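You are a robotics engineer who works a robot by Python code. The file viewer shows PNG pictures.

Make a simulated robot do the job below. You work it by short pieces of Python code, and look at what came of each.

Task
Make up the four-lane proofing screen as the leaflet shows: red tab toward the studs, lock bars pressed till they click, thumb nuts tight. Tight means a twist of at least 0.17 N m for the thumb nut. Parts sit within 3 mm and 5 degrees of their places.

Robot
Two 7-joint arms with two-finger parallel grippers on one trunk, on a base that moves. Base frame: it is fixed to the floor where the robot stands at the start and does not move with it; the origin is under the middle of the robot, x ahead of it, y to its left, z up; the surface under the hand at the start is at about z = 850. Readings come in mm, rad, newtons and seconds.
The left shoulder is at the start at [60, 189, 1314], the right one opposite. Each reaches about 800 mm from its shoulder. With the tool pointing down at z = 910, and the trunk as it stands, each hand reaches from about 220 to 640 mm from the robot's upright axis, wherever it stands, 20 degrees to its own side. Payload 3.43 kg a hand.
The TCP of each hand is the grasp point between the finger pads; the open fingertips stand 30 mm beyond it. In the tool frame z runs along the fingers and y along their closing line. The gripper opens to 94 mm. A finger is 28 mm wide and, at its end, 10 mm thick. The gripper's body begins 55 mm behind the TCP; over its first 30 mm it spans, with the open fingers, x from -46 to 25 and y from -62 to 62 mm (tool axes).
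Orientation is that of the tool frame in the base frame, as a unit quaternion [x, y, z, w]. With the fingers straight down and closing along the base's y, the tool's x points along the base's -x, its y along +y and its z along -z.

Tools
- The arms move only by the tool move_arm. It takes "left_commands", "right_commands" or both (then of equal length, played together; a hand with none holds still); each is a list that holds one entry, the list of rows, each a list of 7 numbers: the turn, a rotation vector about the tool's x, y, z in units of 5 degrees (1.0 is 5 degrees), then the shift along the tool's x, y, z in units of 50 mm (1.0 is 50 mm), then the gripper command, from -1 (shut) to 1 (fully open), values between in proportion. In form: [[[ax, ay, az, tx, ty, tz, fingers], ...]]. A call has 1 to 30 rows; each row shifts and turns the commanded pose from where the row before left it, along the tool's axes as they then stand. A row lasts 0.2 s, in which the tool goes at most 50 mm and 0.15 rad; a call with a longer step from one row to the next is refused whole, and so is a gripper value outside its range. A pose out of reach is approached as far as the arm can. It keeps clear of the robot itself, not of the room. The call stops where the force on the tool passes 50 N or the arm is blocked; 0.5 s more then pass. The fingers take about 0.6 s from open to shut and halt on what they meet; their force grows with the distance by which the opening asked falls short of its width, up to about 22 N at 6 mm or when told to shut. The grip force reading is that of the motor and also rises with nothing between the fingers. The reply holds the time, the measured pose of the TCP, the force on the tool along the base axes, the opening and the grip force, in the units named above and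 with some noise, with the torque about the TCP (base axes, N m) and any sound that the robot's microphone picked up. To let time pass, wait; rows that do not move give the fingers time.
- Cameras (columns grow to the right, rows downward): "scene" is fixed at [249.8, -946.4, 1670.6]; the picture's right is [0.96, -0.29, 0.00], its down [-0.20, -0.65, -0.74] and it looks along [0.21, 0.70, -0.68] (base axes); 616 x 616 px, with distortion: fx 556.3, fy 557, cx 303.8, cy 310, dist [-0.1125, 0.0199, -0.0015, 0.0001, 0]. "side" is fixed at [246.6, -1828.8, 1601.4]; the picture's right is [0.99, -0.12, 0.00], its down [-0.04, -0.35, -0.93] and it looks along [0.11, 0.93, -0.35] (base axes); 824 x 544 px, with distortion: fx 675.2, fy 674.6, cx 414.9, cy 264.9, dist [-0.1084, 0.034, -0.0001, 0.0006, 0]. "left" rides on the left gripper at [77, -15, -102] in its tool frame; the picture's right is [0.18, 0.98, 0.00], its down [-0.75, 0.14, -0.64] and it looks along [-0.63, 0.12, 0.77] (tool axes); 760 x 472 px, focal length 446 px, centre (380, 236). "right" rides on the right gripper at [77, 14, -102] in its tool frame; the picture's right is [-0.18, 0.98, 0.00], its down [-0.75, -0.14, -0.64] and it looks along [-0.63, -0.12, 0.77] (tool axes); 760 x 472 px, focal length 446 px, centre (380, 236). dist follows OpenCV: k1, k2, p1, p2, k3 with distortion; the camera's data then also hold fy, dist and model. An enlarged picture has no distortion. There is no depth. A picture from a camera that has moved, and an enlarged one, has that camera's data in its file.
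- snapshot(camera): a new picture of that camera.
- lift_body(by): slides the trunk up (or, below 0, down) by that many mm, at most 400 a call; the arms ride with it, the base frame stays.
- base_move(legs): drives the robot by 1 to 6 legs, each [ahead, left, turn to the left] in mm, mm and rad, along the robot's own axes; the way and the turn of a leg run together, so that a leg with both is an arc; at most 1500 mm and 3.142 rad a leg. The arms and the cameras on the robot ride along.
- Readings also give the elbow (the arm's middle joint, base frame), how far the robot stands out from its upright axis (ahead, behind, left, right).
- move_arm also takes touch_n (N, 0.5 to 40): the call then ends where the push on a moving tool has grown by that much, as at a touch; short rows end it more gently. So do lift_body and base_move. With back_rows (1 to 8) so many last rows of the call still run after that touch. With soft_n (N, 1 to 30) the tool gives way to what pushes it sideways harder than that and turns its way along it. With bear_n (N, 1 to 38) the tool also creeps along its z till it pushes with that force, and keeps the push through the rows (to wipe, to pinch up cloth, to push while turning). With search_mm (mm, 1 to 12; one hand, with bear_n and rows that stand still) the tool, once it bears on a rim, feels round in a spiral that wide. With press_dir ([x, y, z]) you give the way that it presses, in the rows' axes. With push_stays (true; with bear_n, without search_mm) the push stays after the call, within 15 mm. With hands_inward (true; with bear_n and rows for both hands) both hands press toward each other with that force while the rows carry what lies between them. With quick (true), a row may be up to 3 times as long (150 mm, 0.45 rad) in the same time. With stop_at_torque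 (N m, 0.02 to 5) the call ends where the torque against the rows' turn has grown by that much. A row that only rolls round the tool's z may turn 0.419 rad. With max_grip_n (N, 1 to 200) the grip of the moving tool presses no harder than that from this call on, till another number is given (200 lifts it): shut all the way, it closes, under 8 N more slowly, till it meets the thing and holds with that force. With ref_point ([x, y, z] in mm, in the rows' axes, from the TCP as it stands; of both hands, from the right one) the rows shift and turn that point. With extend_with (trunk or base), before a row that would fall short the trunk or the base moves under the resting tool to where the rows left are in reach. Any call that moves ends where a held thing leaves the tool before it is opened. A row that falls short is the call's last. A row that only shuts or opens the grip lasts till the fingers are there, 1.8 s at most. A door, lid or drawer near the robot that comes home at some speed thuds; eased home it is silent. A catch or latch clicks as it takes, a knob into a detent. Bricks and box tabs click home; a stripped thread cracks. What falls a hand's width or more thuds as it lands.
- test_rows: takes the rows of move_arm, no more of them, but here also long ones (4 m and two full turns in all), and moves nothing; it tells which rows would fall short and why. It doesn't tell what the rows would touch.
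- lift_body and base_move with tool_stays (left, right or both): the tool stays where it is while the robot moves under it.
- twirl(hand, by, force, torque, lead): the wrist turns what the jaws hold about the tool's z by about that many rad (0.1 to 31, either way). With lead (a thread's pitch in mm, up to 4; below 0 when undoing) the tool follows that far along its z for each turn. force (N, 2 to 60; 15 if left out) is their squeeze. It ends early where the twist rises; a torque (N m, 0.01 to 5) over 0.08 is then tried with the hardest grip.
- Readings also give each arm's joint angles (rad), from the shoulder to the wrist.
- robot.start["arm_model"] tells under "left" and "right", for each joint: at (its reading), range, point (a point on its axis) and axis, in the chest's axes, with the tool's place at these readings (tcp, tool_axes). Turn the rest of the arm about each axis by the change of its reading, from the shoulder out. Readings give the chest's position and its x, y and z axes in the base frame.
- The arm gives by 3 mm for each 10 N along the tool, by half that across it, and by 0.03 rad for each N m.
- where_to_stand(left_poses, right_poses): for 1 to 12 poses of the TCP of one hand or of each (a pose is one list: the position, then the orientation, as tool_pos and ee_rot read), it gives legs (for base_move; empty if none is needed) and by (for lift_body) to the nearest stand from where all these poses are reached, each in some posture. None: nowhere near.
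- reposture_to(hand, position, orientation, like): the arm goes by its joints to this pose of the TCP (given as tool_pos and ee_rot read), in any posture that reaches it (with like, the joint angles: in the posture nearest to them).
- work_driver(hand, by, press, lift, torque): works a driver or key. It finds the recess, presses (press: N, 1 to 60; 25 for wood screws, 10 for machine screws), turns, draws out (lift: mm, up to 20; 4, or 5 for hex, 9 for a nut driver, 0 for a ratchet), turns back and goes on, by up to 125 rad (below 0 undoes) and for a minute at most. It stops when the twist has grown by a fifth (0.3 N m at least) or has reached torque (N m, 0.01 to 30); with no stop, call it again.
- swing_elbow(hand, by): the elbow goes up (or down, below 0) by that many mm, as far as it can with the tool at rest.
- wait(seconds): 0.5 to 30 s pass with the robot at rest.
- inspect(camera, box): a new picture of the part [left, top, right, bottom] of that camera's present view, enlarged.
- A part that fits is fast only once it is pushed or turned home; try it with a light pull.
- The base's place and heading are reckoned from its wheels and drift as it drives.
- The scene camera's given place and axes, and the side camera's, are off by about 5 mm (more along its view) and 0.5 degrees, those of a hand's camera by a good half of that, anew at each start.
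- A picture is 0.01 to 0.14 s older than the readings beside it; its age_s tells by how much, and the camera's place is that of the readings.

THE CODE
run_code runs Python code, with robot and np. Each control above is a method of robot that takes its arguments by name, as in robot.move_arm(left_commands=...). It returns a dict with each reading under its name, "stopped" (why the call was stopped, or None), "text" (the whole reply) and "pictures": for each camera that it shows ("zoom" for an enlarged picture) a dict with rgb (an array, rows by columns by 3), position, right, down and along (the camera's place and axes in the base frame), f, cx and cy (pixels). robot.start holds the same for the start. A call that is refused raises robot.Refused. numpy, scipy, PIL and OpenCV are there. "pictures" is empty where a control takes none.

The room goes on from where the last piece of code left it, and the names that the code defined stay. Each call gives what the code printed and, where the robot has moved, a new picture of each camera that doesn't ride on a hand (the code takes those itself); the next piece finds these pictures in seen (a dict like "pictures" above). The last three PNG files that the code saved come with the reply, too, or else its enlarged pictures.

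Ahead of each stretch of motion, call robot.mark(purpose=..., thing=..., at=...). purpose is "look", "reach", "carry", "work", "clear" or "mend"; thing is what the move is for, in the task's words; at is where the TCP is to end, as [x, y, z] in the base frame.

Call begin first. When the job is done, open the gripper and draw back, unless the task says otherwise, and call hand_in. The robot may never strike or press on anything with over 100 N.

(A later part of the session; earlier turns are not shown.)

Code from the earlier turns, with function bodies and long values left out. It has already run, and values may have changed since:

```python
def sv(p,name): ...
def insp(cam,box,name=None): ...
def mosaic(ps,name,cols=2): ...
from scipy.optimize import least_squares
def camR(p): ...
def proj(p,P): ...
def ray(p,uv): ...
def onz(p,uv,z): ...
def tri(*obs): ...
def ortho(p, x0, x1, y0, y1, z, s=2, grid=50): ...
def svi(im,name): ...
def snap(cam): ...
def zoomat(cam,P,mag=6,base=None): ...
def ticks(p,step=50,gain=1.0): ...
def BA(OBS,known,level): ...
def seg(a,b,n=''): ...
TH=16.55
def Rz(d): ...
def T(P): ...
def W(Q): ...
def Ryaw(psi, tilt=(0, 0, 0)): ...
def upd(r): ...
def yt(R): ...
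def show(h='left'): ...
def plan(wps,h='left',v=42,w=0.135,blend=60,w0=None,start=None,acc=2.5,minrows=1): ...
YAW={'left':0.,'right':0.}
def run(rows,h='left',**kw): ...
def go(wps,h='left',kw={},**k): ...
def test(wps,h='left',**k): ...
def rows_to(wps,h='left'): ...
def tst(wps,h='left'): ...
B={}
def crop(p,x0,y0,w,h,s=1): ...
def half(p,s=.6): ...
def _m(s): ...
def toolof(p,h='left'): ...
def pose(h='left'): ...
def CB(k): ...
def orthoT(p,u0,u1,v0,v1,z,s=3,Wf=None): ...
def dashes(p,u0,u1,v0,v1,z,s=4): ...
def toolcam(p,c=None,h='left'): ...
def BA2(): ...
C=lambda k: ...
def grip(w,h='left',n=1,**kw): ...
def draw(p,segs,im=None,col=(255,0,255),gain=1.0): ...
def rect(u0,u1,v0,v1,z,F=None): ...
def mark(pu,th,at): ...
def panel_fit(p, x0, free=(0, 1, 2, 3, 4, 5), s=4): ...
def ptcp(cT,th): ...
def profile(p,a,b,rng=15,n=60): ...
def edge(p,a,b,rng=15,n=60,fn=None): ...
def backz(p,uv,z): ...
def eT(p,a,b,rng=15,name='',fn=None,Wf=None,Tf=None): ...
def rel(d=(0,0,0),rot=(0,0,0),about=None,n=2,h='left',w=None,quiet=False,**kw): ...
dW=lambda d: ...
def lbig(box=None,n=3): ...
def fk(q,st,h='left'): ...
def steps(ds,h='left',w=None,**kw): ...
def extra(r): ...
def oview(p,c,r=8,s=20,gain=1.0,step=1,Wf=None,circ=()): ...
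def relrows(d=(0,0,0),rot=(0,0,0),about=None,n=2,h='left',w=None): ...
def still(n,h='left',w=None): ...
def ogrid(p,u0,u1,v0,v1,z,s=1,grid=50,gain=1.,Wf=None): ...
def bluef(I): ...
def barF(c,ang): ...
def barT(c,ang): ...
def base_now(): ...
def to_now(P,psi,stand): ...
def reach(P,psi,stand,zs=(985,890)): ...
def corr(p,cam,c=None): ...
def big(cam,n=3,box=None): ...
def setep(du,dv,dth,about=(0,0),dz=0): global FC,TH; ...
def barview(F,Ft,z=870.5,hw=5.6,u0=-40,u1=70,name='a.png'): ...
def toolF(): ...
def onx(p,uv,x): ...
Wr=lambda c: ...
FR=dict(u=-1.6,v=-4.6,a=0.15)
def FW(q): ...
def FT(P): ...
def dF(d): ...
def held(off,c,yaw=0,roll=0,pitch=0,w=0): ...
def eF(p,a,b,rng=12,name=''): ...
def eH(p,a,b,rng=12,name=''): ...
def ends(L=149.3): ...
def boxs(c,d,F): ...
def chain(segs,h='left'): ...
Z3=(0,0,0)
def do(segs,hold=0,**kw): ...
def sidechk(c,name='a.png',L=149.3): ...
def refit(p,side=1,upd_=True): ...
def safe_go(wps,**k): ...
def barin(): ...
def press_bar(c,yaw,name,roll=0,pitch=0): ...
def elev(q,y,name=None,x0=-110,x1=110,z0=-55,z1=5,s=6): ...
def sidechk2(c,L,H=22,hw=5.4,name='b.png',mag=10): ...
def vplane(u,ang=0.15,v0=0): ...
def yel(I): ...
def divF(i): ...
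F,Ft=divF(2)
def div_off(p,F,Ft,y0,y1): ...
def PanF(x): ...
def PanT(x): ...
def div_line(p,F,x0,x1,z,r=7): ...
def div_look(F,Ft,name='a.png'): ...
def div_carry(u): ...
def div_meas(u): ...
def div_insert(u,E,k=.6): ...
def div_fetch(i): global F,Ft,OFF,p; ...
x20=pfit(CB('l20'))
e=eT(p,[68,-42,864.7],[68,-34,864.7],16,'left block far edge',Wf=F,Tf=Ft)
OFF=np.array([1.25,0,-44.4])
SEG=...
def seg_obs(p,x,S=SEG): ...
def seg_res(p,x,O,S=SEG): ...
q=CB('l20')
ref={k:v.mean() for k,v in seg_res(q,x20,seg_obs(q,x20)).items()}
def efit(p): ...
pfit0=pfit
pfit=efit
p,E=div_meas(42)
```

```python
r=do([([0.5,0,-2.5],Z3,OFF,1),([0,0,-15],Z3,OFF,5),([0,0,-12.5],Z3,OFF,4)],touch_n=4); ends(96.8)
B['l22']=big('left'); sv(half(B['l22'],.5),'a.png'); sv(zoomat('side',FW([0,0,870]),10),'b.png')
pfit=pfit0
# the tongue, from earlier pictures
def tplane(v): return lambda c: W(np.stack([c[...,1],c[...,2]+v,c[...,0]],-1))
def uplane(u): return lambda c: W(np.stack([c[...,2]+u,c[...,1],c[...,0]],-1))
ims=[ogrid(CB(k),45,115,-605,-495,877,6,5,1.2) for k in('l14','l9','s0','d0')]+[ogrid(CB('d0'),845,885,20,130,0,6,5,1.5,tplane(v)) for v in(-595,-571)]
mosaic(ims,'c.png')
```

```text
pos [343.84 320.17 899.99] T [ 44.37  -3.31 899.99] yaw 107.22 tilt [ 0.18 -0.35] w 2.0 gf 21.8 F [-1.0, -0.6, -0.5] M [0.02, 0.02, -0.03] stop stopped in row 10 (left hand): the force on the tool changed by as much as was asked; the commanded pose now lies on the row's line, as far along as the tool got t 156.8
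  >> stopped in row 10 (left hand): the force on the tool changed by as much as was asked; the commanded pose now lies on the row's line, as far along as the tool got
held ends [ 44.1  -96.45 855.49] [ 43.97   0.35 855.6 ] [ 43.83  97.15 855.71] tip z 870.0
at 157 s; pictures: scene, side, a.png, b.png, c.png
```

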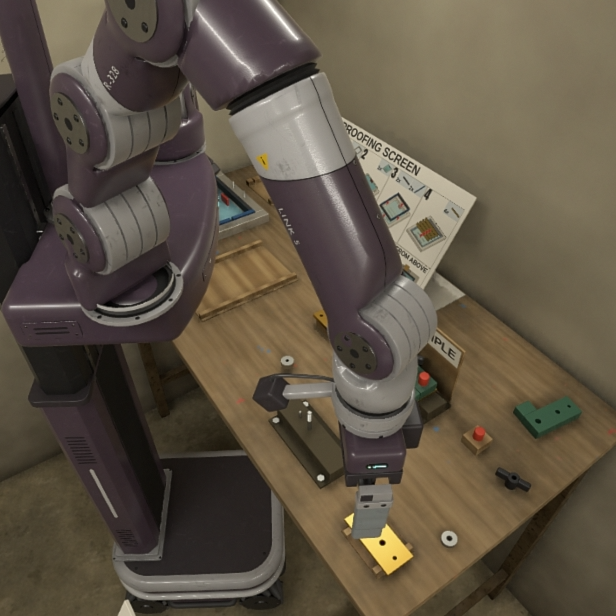

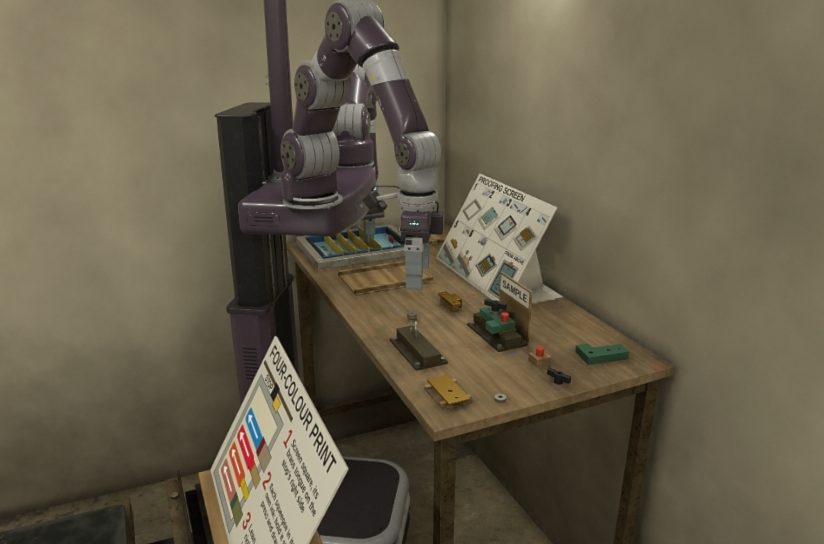

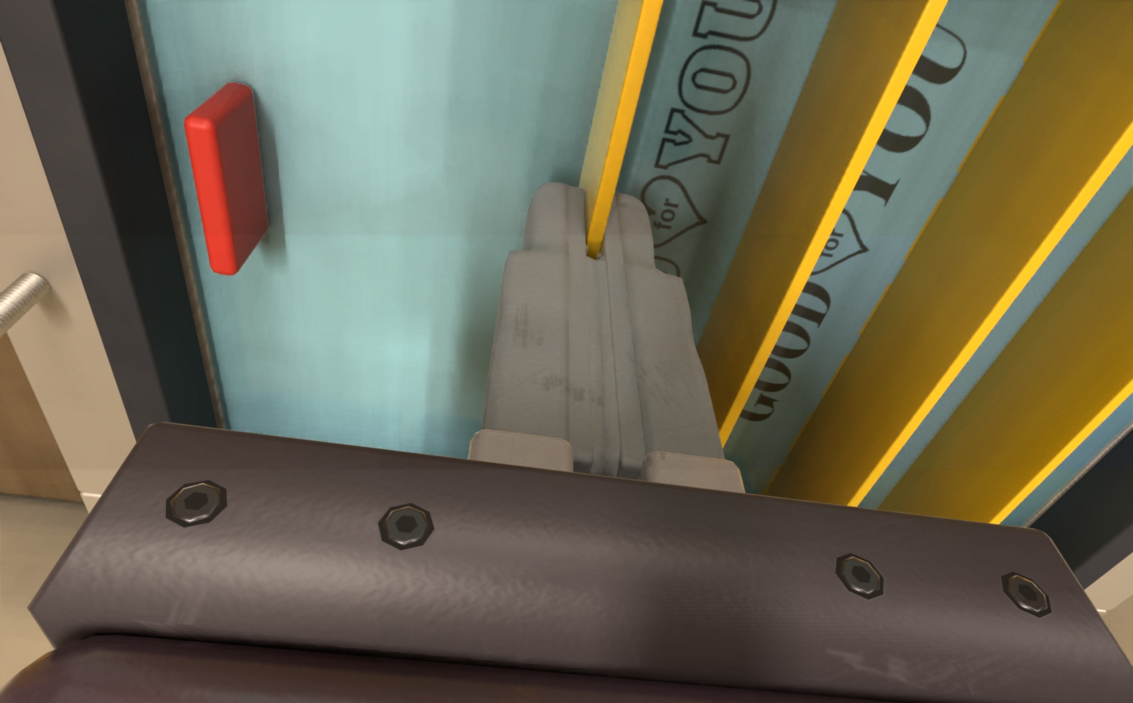

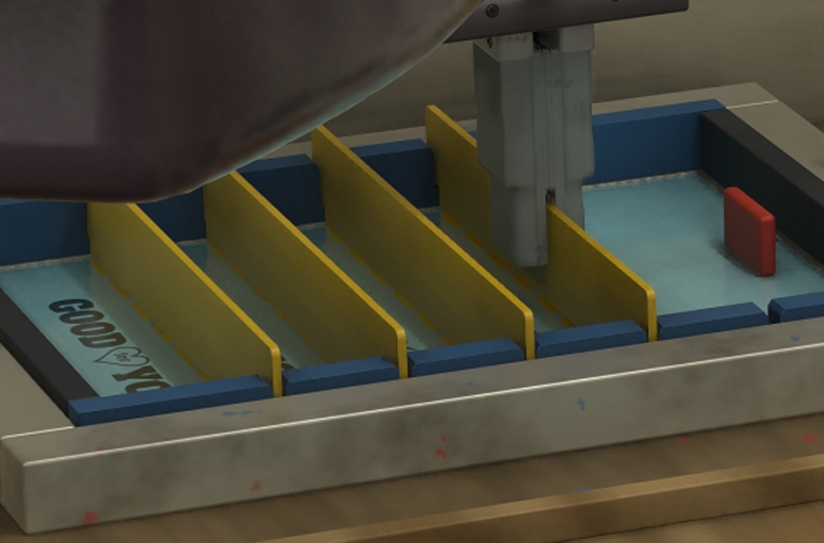

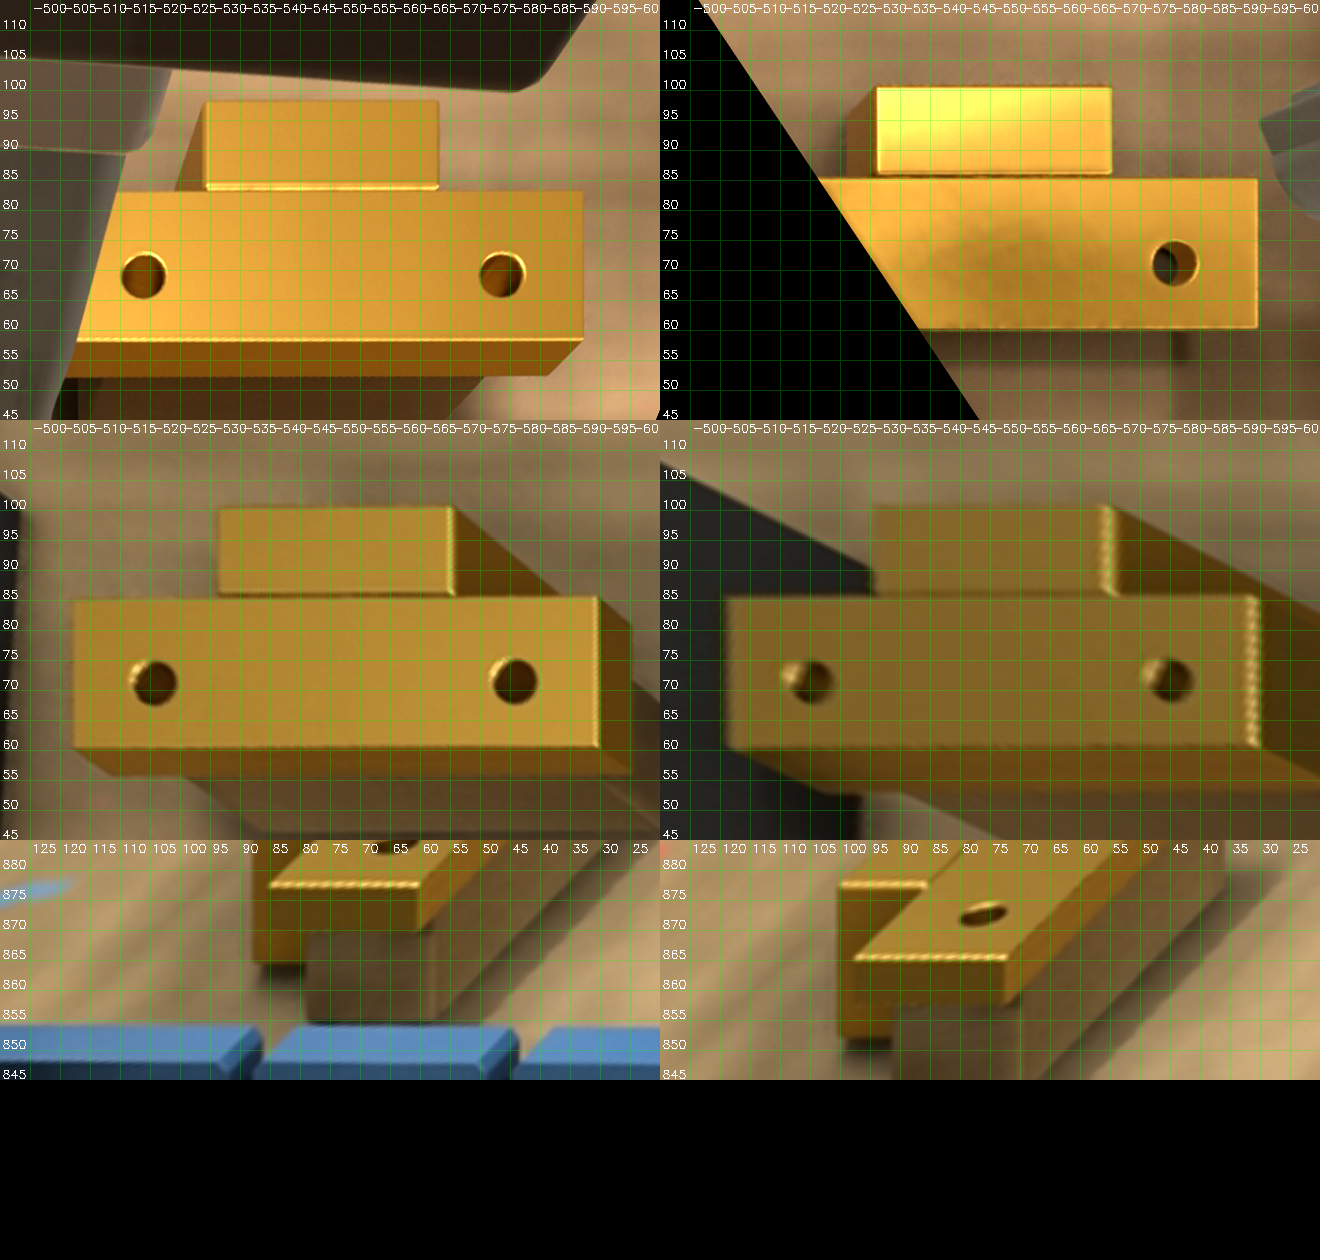

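```python
mark('clear','yellow divider',pose()[0]+[0,0,45]); r=run(still(1,w=15))
F,Ft=barF((71.2,-551),0.1),barT((71.2,-551),0.1); ps=TH+.1
mark('reach','brass tongue',F([31.5,0,892])); P,R=pose()
r=safe_go([(P+[0,0,55],YAW['left'],15),(W([130,-290,965]),55,56),(F([33,0,955]),ps,56),(F([32,0,920]),ps,56)],v=46,blend=30)
B['l23']=big('left'); p=CB('l23'); sv(half(p,.5),'a.png')
svi(ogrid(p,-20,45,-55,55,877.3,10,5,1.2,F),'b.png'); print(Ft(pose()[0]))
```

```text
pos [ 559.41 -188.47  918.96] T [ 102.29 -552.69  918.96] yaw 17.33 tilt [0.07 0.15] w 54.9 gf 0.0 F [-0.9, -0.3, 0.5] M [0.0, 0.03, 0.02] stop None t 161.4
  rows 17 err [-0.36 -1.94 -1.04]
[ 31.09  -1.74 918.96]
at 161 s; pictures: scene, side, a.png, b.png
```

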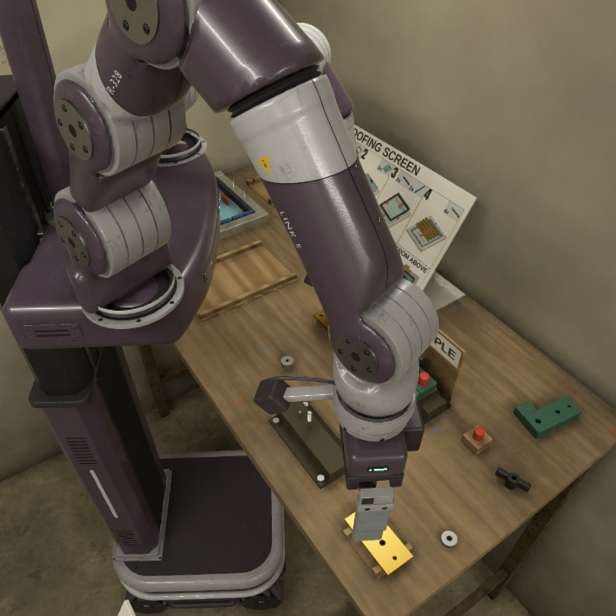

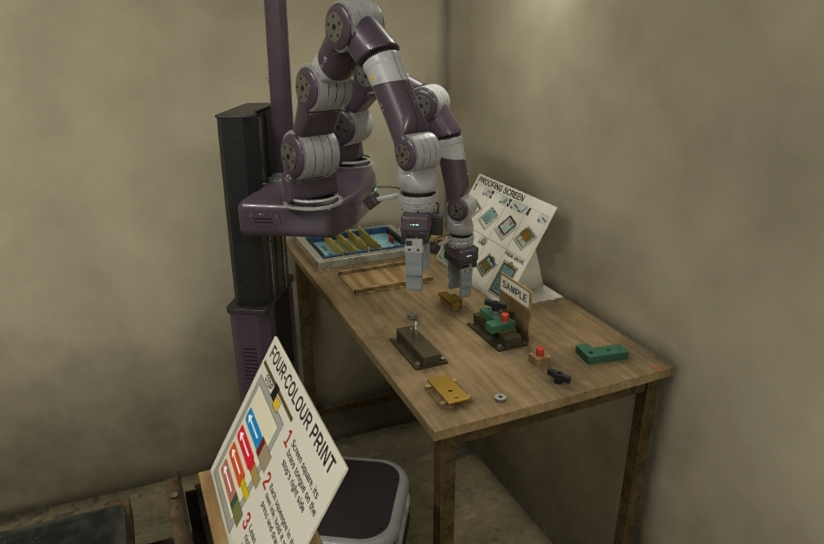

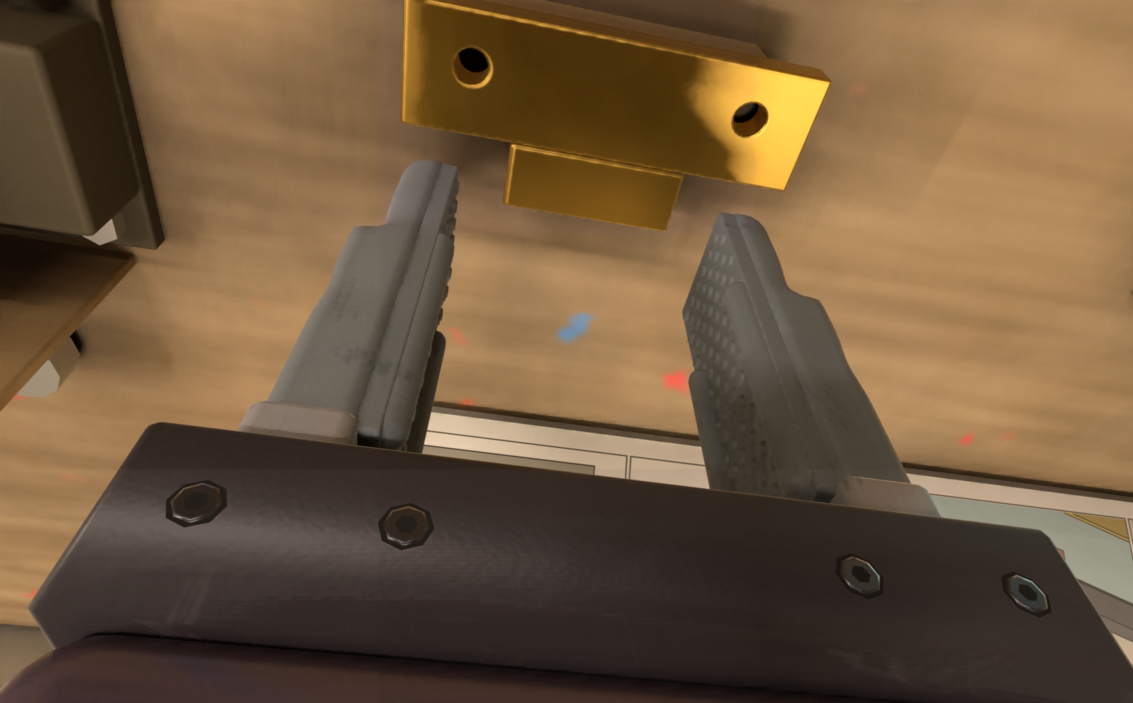

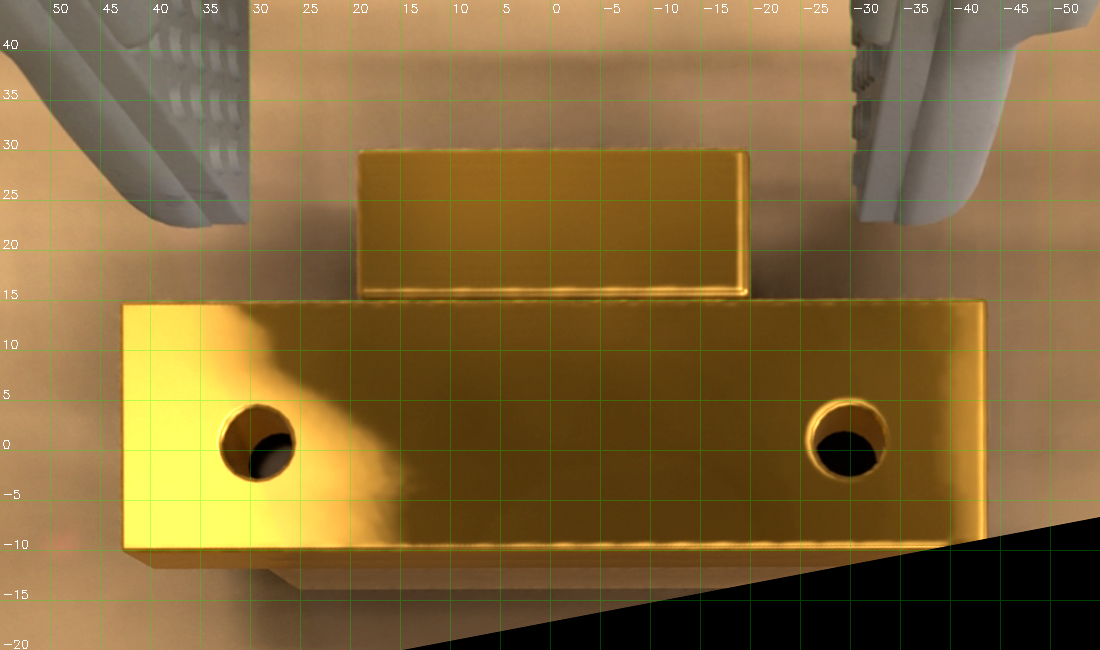

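```python
r=go([(F([33,-.5,908]),ps+.3,54),(F([33,-.5,890]),ps+.3,52)],v=15,kw=dict(touch_n=5))
if not r['stopped']: r=grip(0)
Hf,Ht=toolF(); p=lbig([0,0,760,315]); sv(half(p,.5),'a.png')
svi(ogrid(p,-50,5,-55,55,-15,10,5,1.2,Hf),'b.png')
```

```text
pos [ 560.3  -185.65  889.79] T [ 103.96 -550.26  889.79] yaw 16.72 tilt [-0.01 -0.24] w 51.5 gf 0.0 F [-0.2, 0.5, 0.2] M [-0.01, 0.03, -0.02] stop None t 163.8
  rows 5 err [-0.57  1.07 -0.21]
pos [ 560.87 -184.89  889.74] T [ 104.73 -549.7   889.74] yaw 16.72 tilt [-0.09  0.16] w 39.6 gf 21.9 F [0.9, 0.8, 1.6] M [0.08, 0.03, 0.01] stop None t 164.8
at 165 s; pictures: scene, side, a.png, b.png
```

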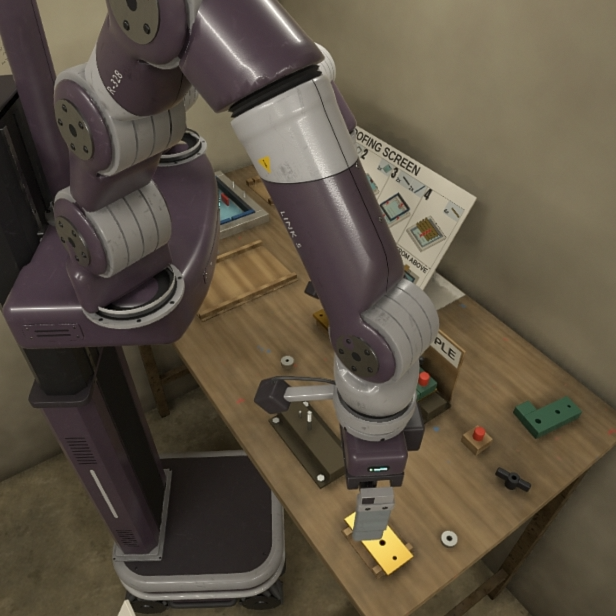

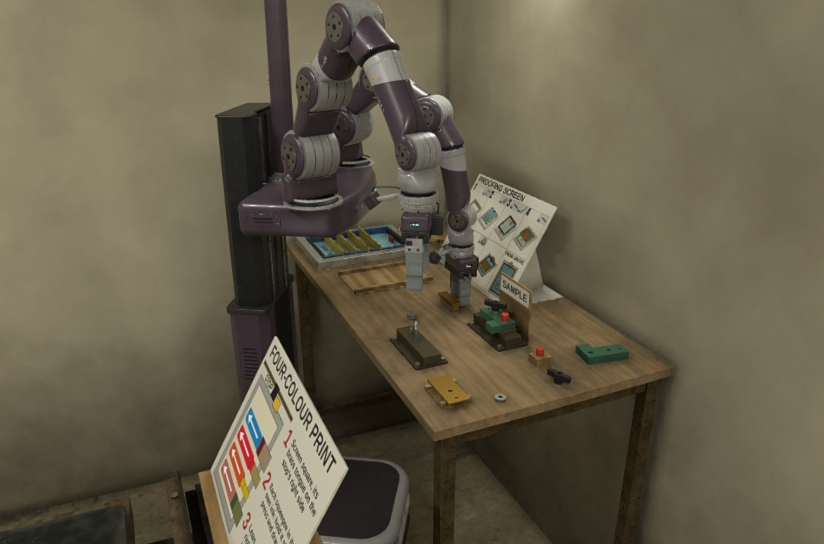

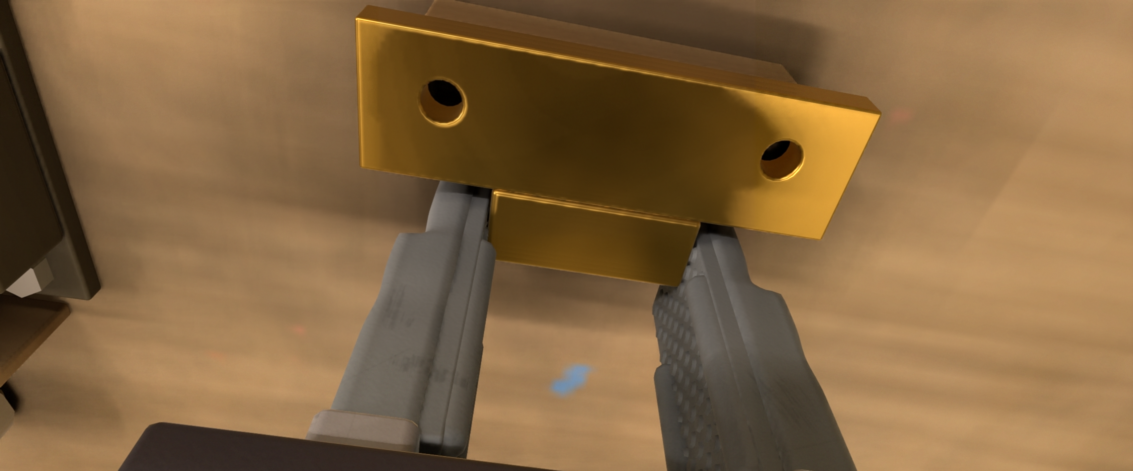

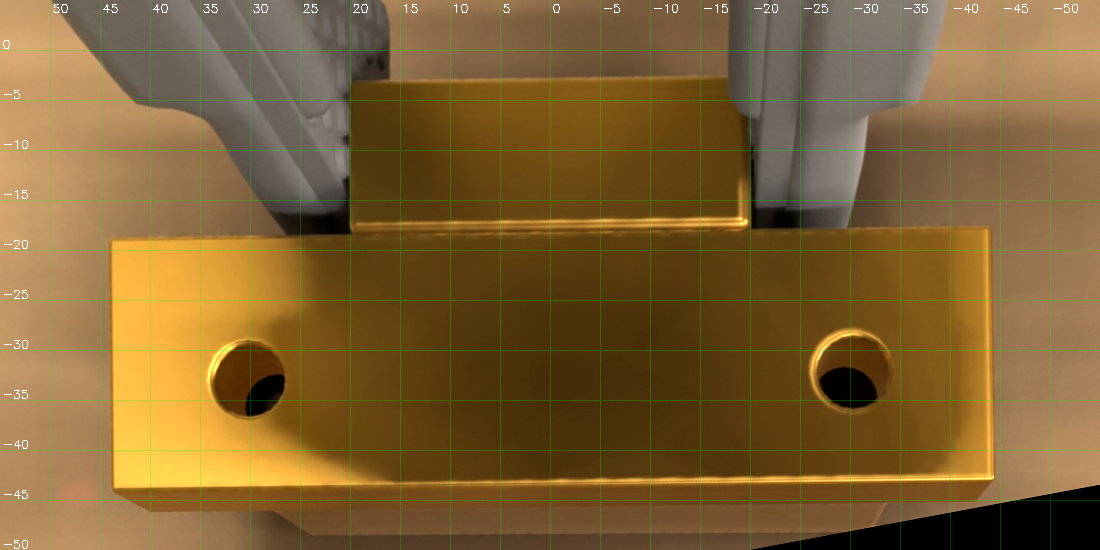

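```python
OFF=np.array([-32.7,0.05,-22.3]); P,R=pose()
mark('carry','brass tongue',held(OFF,[162.6,0,873],-.8)[0])
r=safe_go([(P+[0,0,60],ps,0),(W([140,-260,962]),ps,0),held(OFF,[170,-12,936],-.8),held(OFF,[170,0,920],-.8)],v=40,blend=30)
B['l24']=big('left'); p=CB('l24'); sv(half(p,.5),'a.png')
Hf,Ht=toolF(); svi(ogrid(p,-50,5,-55,55,-14.3,10,5,1.2,Hf),'b.png')
mosaic([oview(p,[162.6,v,893],circ=[2.1],Wf=FW) for v in(30,-30)]+[oview(p,[x,y,-14.3],circ=[4.1],Wf=Hf) for x,y in((-33.1,30.05),(-32.3,-29.95))],'c.png',4)
```

```text
pos [491.6  368.5  939.52] T [199.8   -0.15 939.52] yaw 16.68 tilt [-0.01 -0.51] w 39.6 gf 21.8 F [0.2, -1.0, -2.5] M [0.03, -0.05, -0.05] stop None t 168.9
  rows 18 err [-4.07  1.04 -2.78]
at 169 s; pictures: scene, side, a.png, b.png, c.png
```

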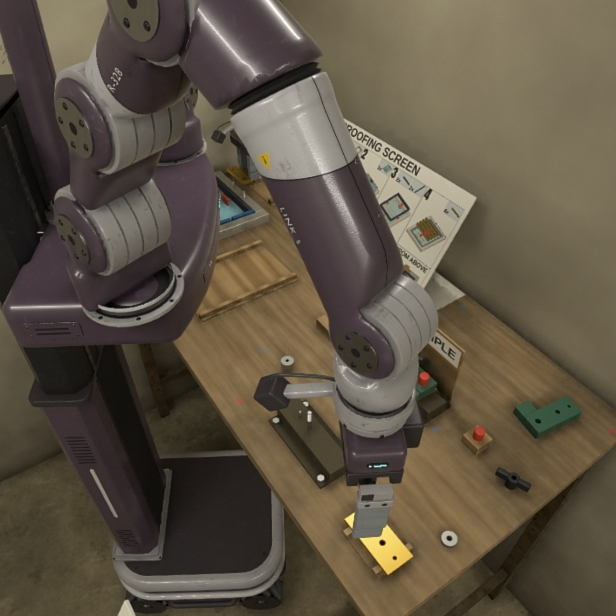

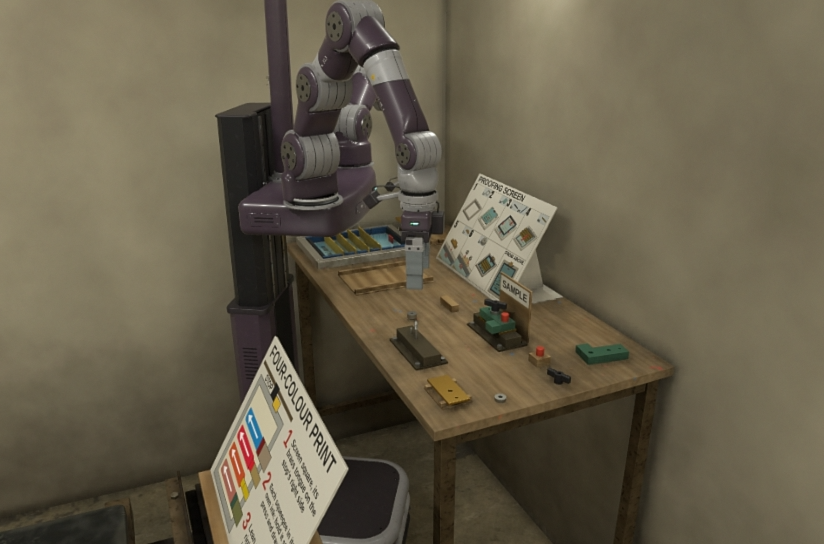

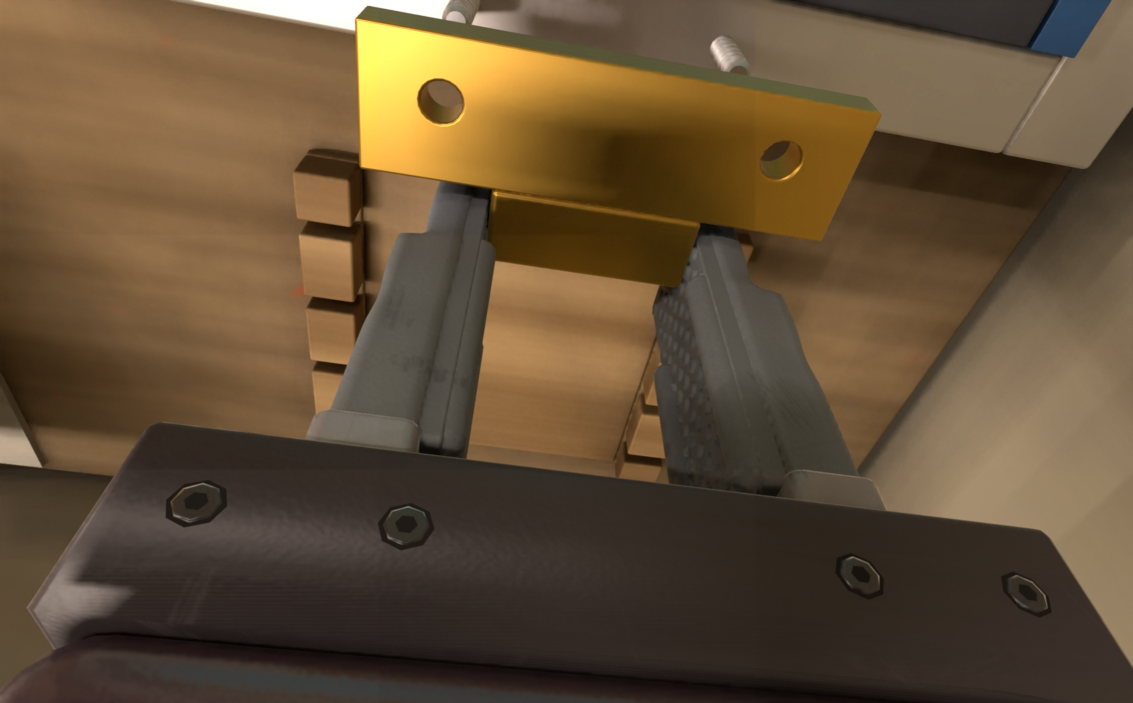

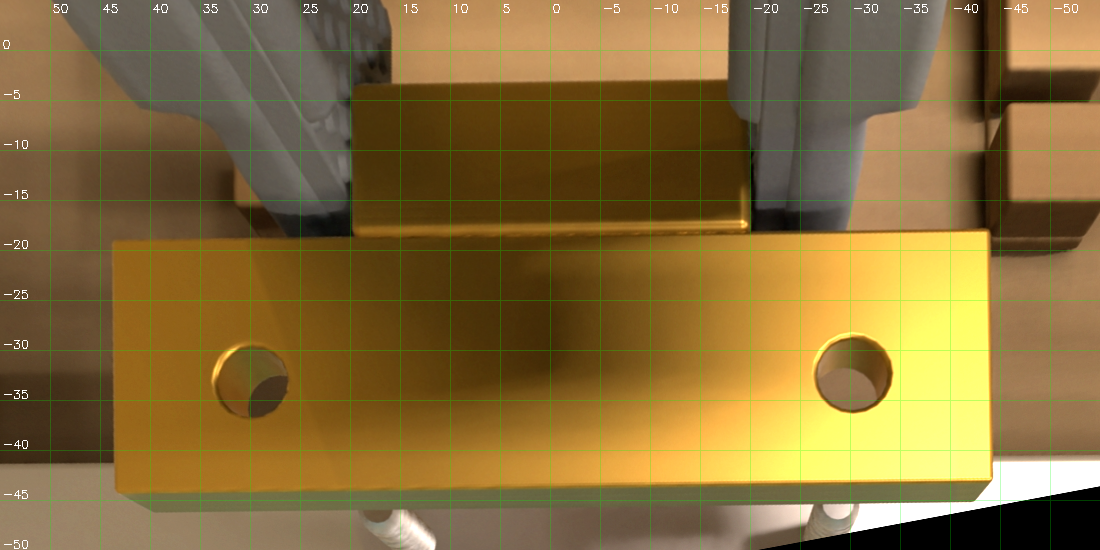

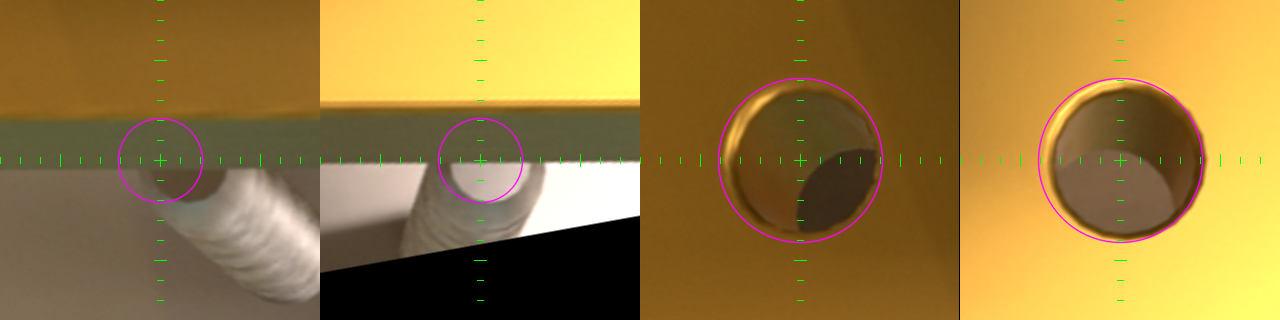

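```python
def fr_feats(p,z=871):
    out={}
    for k,a,b,rr,ax in(('farL',[174.8,72,z],[174.8,105,z],20,0),('farR',[174.8,-90,z],[174.8,-62,z],20,0),('left',[156,134,z],[172,134,z],20,1),('seam',[156,110.6,z],[172,110.6,z],14,1)):
        e=eF(p,a,b,rr,k)
        if e is not None: out[k]=FT(backz(p,e,z))[:,ax].mean()
    return out
f0=fr_feats(p)
HL,HR=np.array([-33.15,30.0,-22.3]),np.array([-32.35,-30.15,-22.3]); OFF=(HL+HR)/2
def holes():
    Hf,Ht=toolF(); a,b=FT(Hf(HL)),FT(Hf(HR)); ang=np.degrees(-(a[0]-b[0])/60); print('holes',a,b,'ang %.2f'%ang); return (a+b)/2,ang
c,ang=holes()
r=do([([163.07-c[0]+.4,-.7-c[1]+.3,-11],(0,.3,.05-ang),OFF,2),([0,0,894.5-c[2]+11],Z3,OFF,3)]); c,ang=holes()
B['l25']=big('left',3,[0,0,760,315]); p=CB('l25'); f1=fr_feats(p); print({k:round(f1[k]-f0[k],2) for k in f1 if k in f0})
sv(half(p,.5),'a.png')
mosaic([oview(p,[163.07,v,891],circ=[2.1],Wf=FW) for v in(29.3,-30.7)],'c.png',2)
```

```text
farL n 57 at v=89.6 u=175.47 ang -0.02 sd 0.01
farR n 41 at v=-71.5 u=174.69 ang 0.05 sd 0.00
left n 39 at u=166.8 v=133.97 ang 0.09 sd 0.01
seam n 60 at u=163.6 v=109.31 ang 0.29 sd 0.04
holes [166.39  31.9  916.86] [166.71 -28.26 917.03] ang 0.30
pos [492.06 364.1  918.73] T [198.96  -4.49 918.73] yaw 16.18 tilt [0.05 0.08] w 39.6 gf 21.8 F [0.9, 0.0, -2.3] M [0.02, -0.07, 0.0] stop None t 171.1
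holes [165.58  27.93 896.51] [165.38 -32.23 896.43] ang -0.20
farL n 59 at v=89.2 u=176.83 ang 0.04 sd 0.03
farR n 60 at v=-76.5 u=176.67 ang 0.04 sd 0.00
left none
seam n 57 at u=163.5 v=110.04 ang 0.54 sd 0.03
{'farL': np.float64(1.36), 'farR': np.float64(1.97), 'seam': np.float64(0.74)}
at 171 s; pictures: scene, side, a.png, c.png
```

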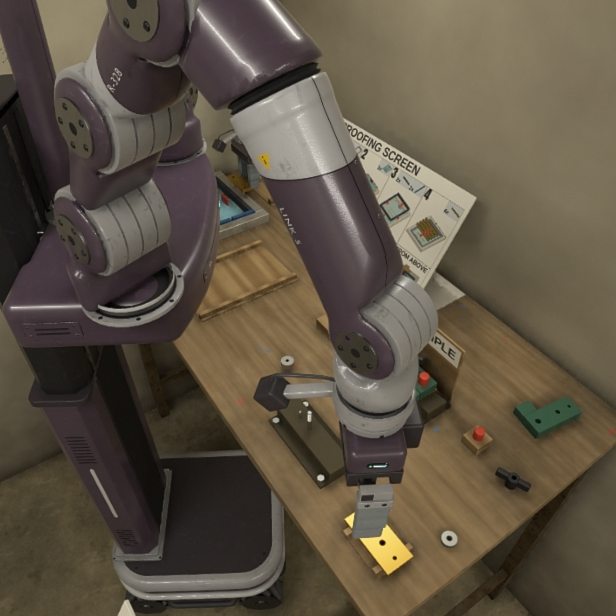

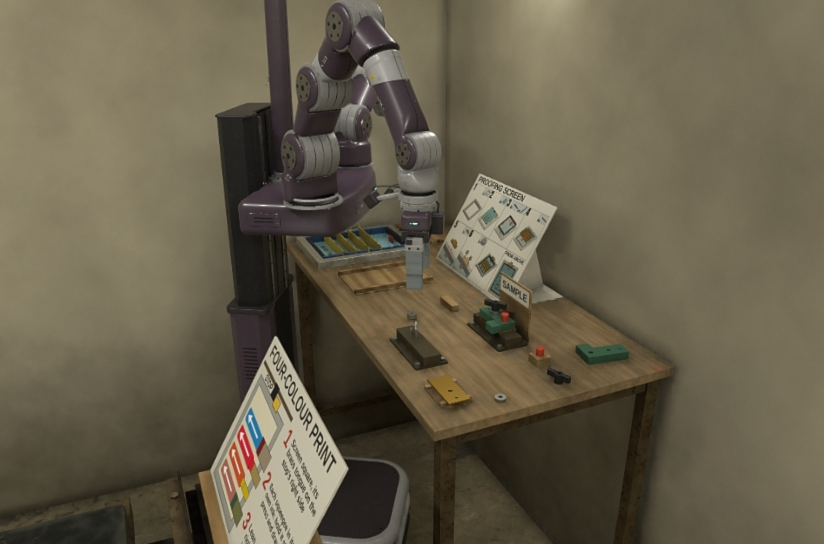

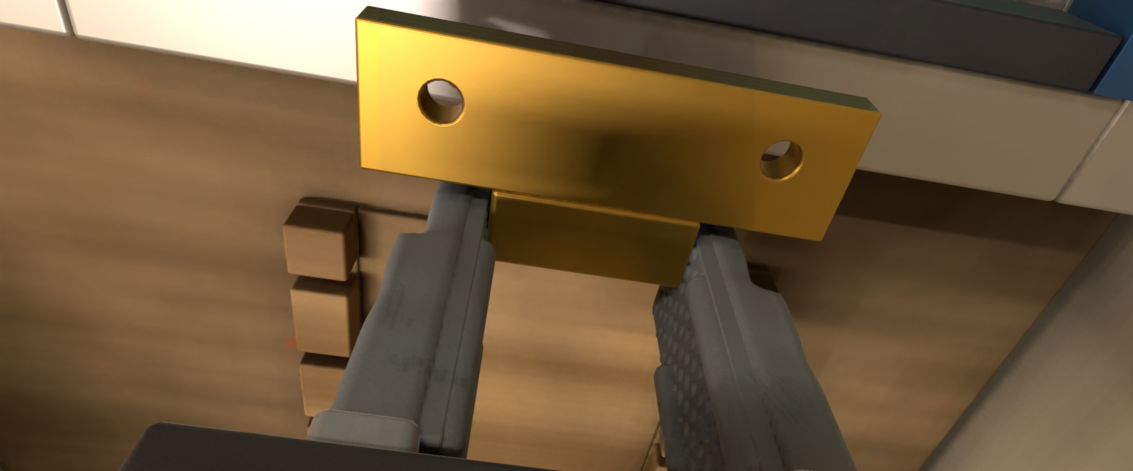

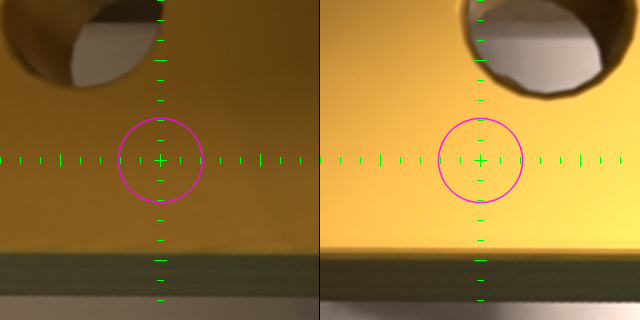

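```python
show(); print(FR, HL,HR,OFF)
p=CB('l25'); print(p['rgb'].shape)
sv(p,'a') if False else None
from PIL import Image
Image.fromarray(p['rgb']).resize((1520,944)).save('a.png')
```

```text
pos [492.06 364.1  918.73] T [198.96  -4.49 918.73] yaw 16.18 tilt [0.05 0.08] w 39.6 gf 21.8 F [0.9, 0.0, -2.3] M [0.02, -0.07, 0.0] stop None t 171.1
{'u': 0.7, 'v': -2.5, 'a': 0.19} [-33.15  30.   -22.3 ] [-32.35 -30.15 -22.3 ] [-32.75  -0.07 -22.3 ]
(942, 2266, 3)
at 171 s; pictures: a.png
```

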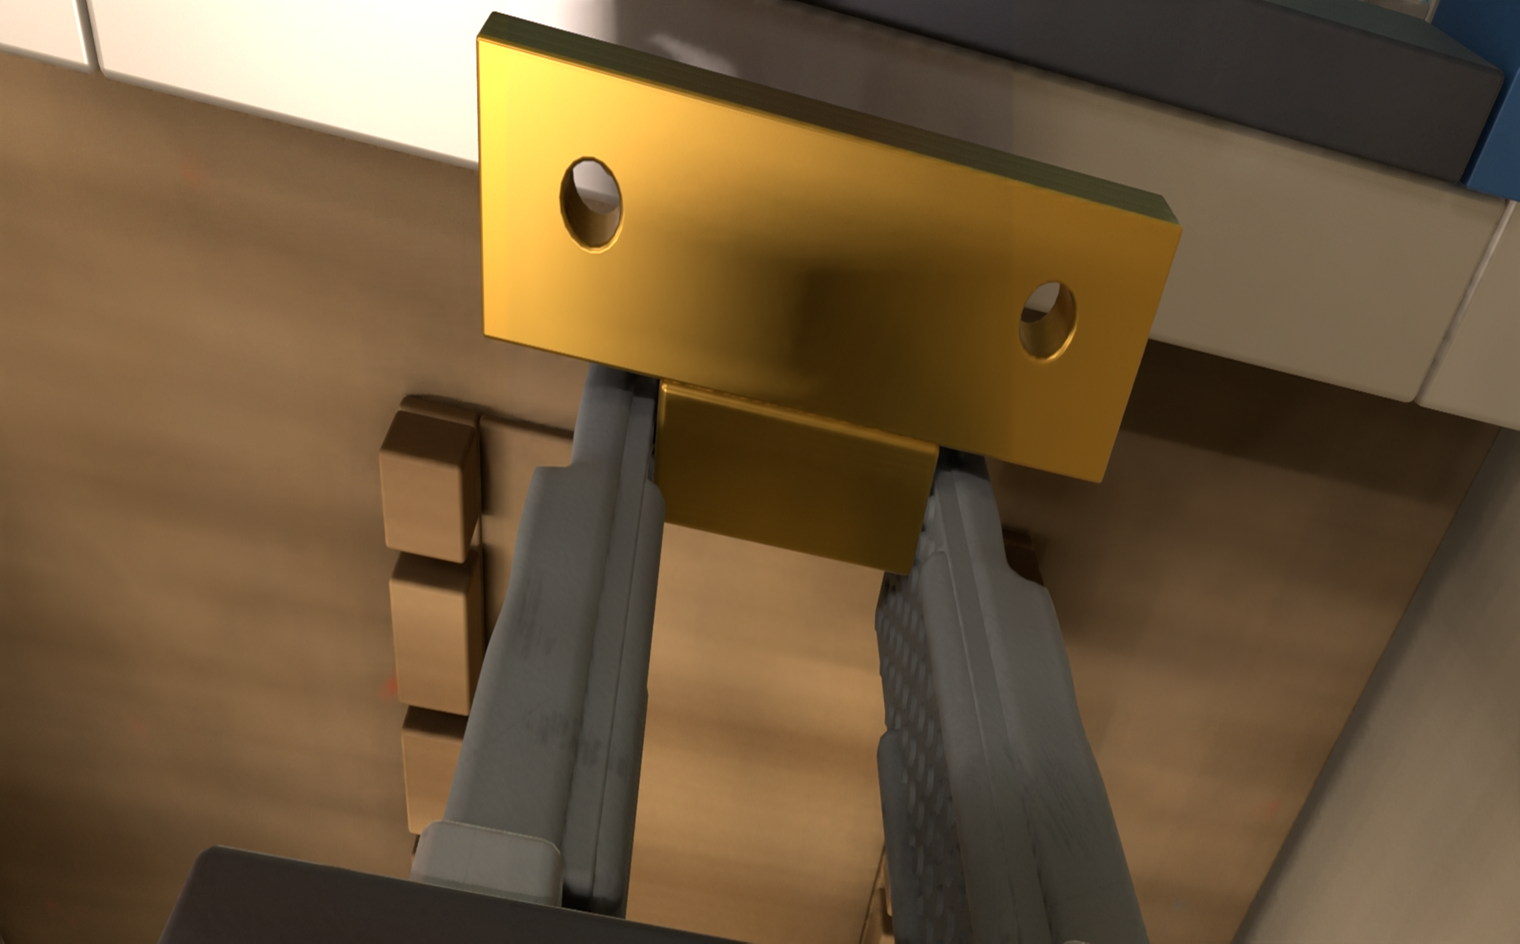

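```python
p25=CB('l25'); p24=CB('l24')
for z in (871,872,873):
    print('z',z)
    for nm,p in (('24',p24),('25',p25)):
        print(nm)
        for k,a,b,rr in (('seamL',[156,110.6,z],[172,110.6,z],18),('seamR',[156,-110.5,z],[172,-110.5,z],18),('farL',[175.5,72,z],[175.5,105,z],24),('farR',[175.5,-100,z],[175.5,-62,z],24),('innerR',[151,-100,z],[151,-62,z],24)):
            try: eF(p,a,b,rr,'   '+k)
            except Exception as e: print(k,e)
mosaic([ogrid(p24,135,200,-140,140,872,4,10,1.,FW),ogrid(p25,135,200,-140,140,872,4,10,1.,FW)],'a.png',1)
sv(half(p24,.6),'b.png')
```

```text
z 871
24
   seamL n 60 at u=163.6 v=109.31 ang 0.29 sd 0.04
   seamR none
   farL n 56 at v=89.6 u=175.47 ang -0.04 sd 0.01
   farR n 33 at v=-72.1 u=174.69 ang 0.06 sd 0.00
   innerR none
25
   seamL n 57 at u=163.5 v=110.04 ang 0.54 sd 0.03
   seamR n 5 at u=171.9 v=-111.63 ang -0.43 sd 0.00
   farL n 60 at v=89.3 u=177.50 ang 0.04 sd 0.01
   farR n 60 at v=-81.4 u=176.67 ang 0.03 sd 0.00
   innerR none
z 872
24
   seamL n 60 at u=163.4 v=108.57 ang 0.30 sd 0.04
   seamR none
   farL n 57 at v=89.2 u=175.15 ang -0.04 sd 0.01
   farR n 35 at v=-72.6 u=174.38 ang 0.06 sd 0.00
   innerR none
25
   seamL n 57 at u=163.2 v=109.17 ang 0.54 sd 0.03
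   seamR n 6 at u=171.5 v=-110.98 ang -0.15 sd 0.00
   farL n 60 at v=89.2 u=177.12 ang 0.05 sd 0.01
   farR n 60 at v=-81.3 u=176.30 ang 0.04 sd 0.00
   innerR none
z 873
24
   seamL n 60 at u=163.5 v=108.95 ang -0.15 sd 0.01
   seamR none
   farL n 58 at v=88.8 u=174.83 ang -0.03 sd 0.01
   farR n 37 at v=-73.2 u=174.07 ang 0.05 sd 0.00
   innerR none
25
   seamL n 59 at u=163.2 v=108.35 ang -0.04 sd 0.03
   seamR n 7 at u=171.1 v=-110.34 ang 0.01 sd 0.00
   farL n 60 at v=89.0 u=176.75 ang 0.05 sd 0.01
   farR n 60 at v=-81.1 u=175.93 ang 0.04 sd 0.00
   innerR none
at 171 s; pictures: a.png, b.png
```

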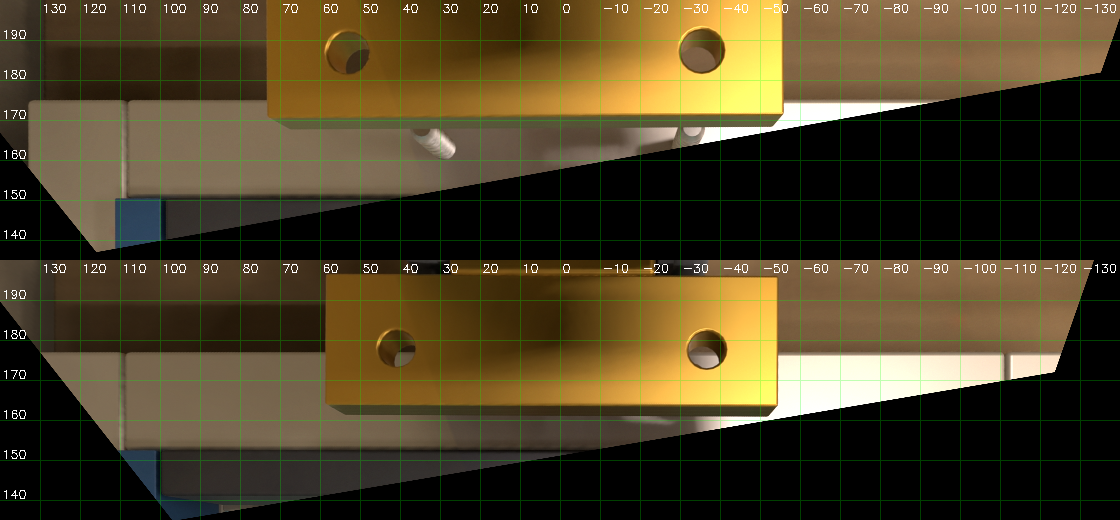

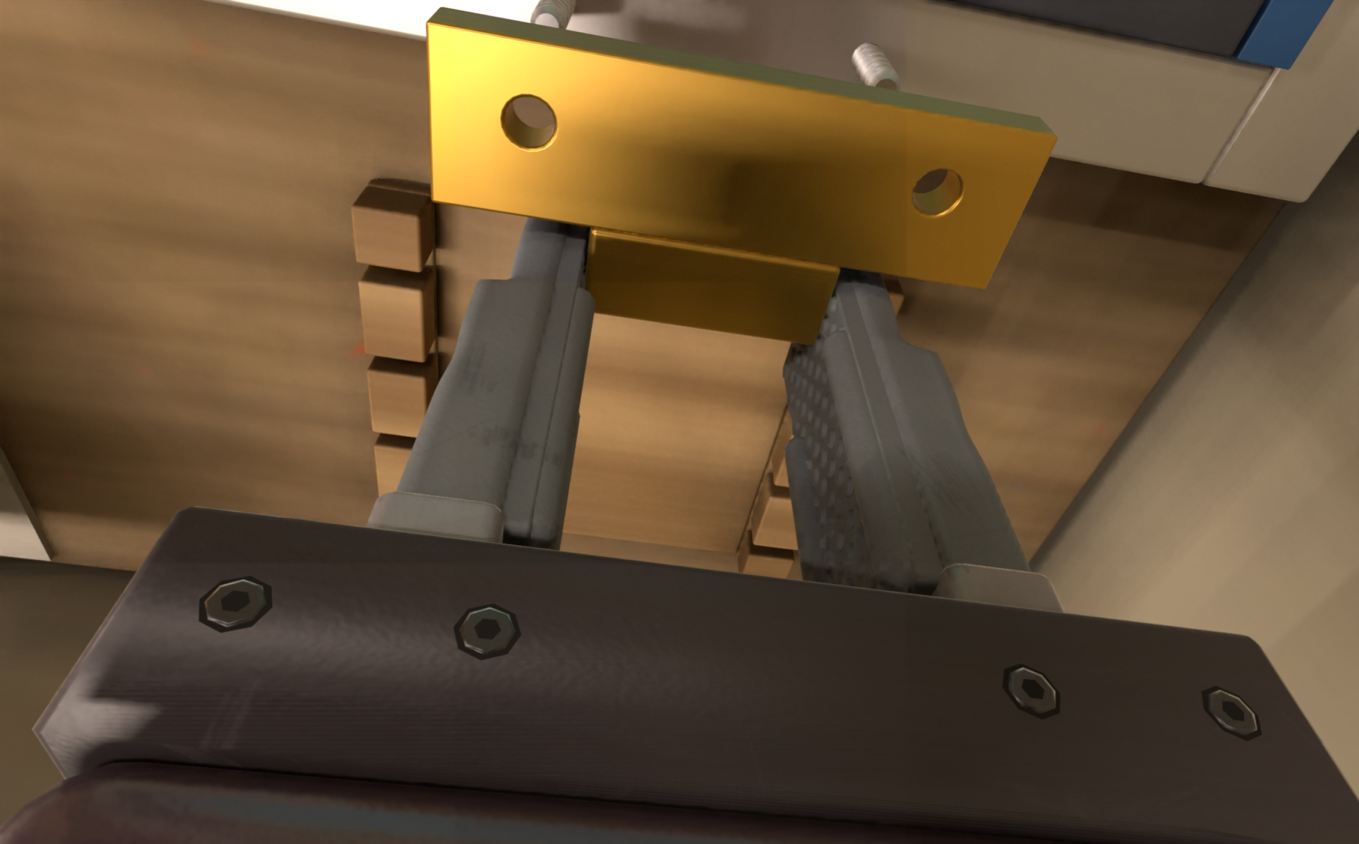

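```python
mark('carry','brass tongue',pose()[0]+dF([-0.8,0.9,-24.5]))
r=do([([-0.75,0.85,-2],Z3,Z3,2),([0,0,-7],Z3,Z3,7),([0,0,-11.5],Z3,Z3,6),([0,0,-5],Z3,Z3,5)],touch_n=3)
print(holes())
B['l26']=big('left',3,[0,0,760,315]); sv(half(CB('l26'),.65),'a.png')
```

```text
pos [490.63 364.54 912.76] T [197.71  -3.65 912.76] yaw 16.13 tilt [0.05 0.06] w 39.6 gf 21.8 F [-0.3, 0.5, -1.4] M [0.0, -0.04, -0.05] stop stopped in row 8 (left hand): the force on the tool changed by as much as was asked; the commanded pose now lies on the row's line, as far along as the tool got t 173.2
  >> stopped in row 8 (left hand): the force on the tool changed by as much as was asked; the commanded pose now lies on the row's line, as far along as the tool got
holes [164.37  28.8  890.52] [164.12 -31.36 890.45] ang -0.24
(array([164.25,  -1.28, 890.48]), np.float64(-0.2436637554823009))
at 173 s; pictures: scene, side, a.png
```

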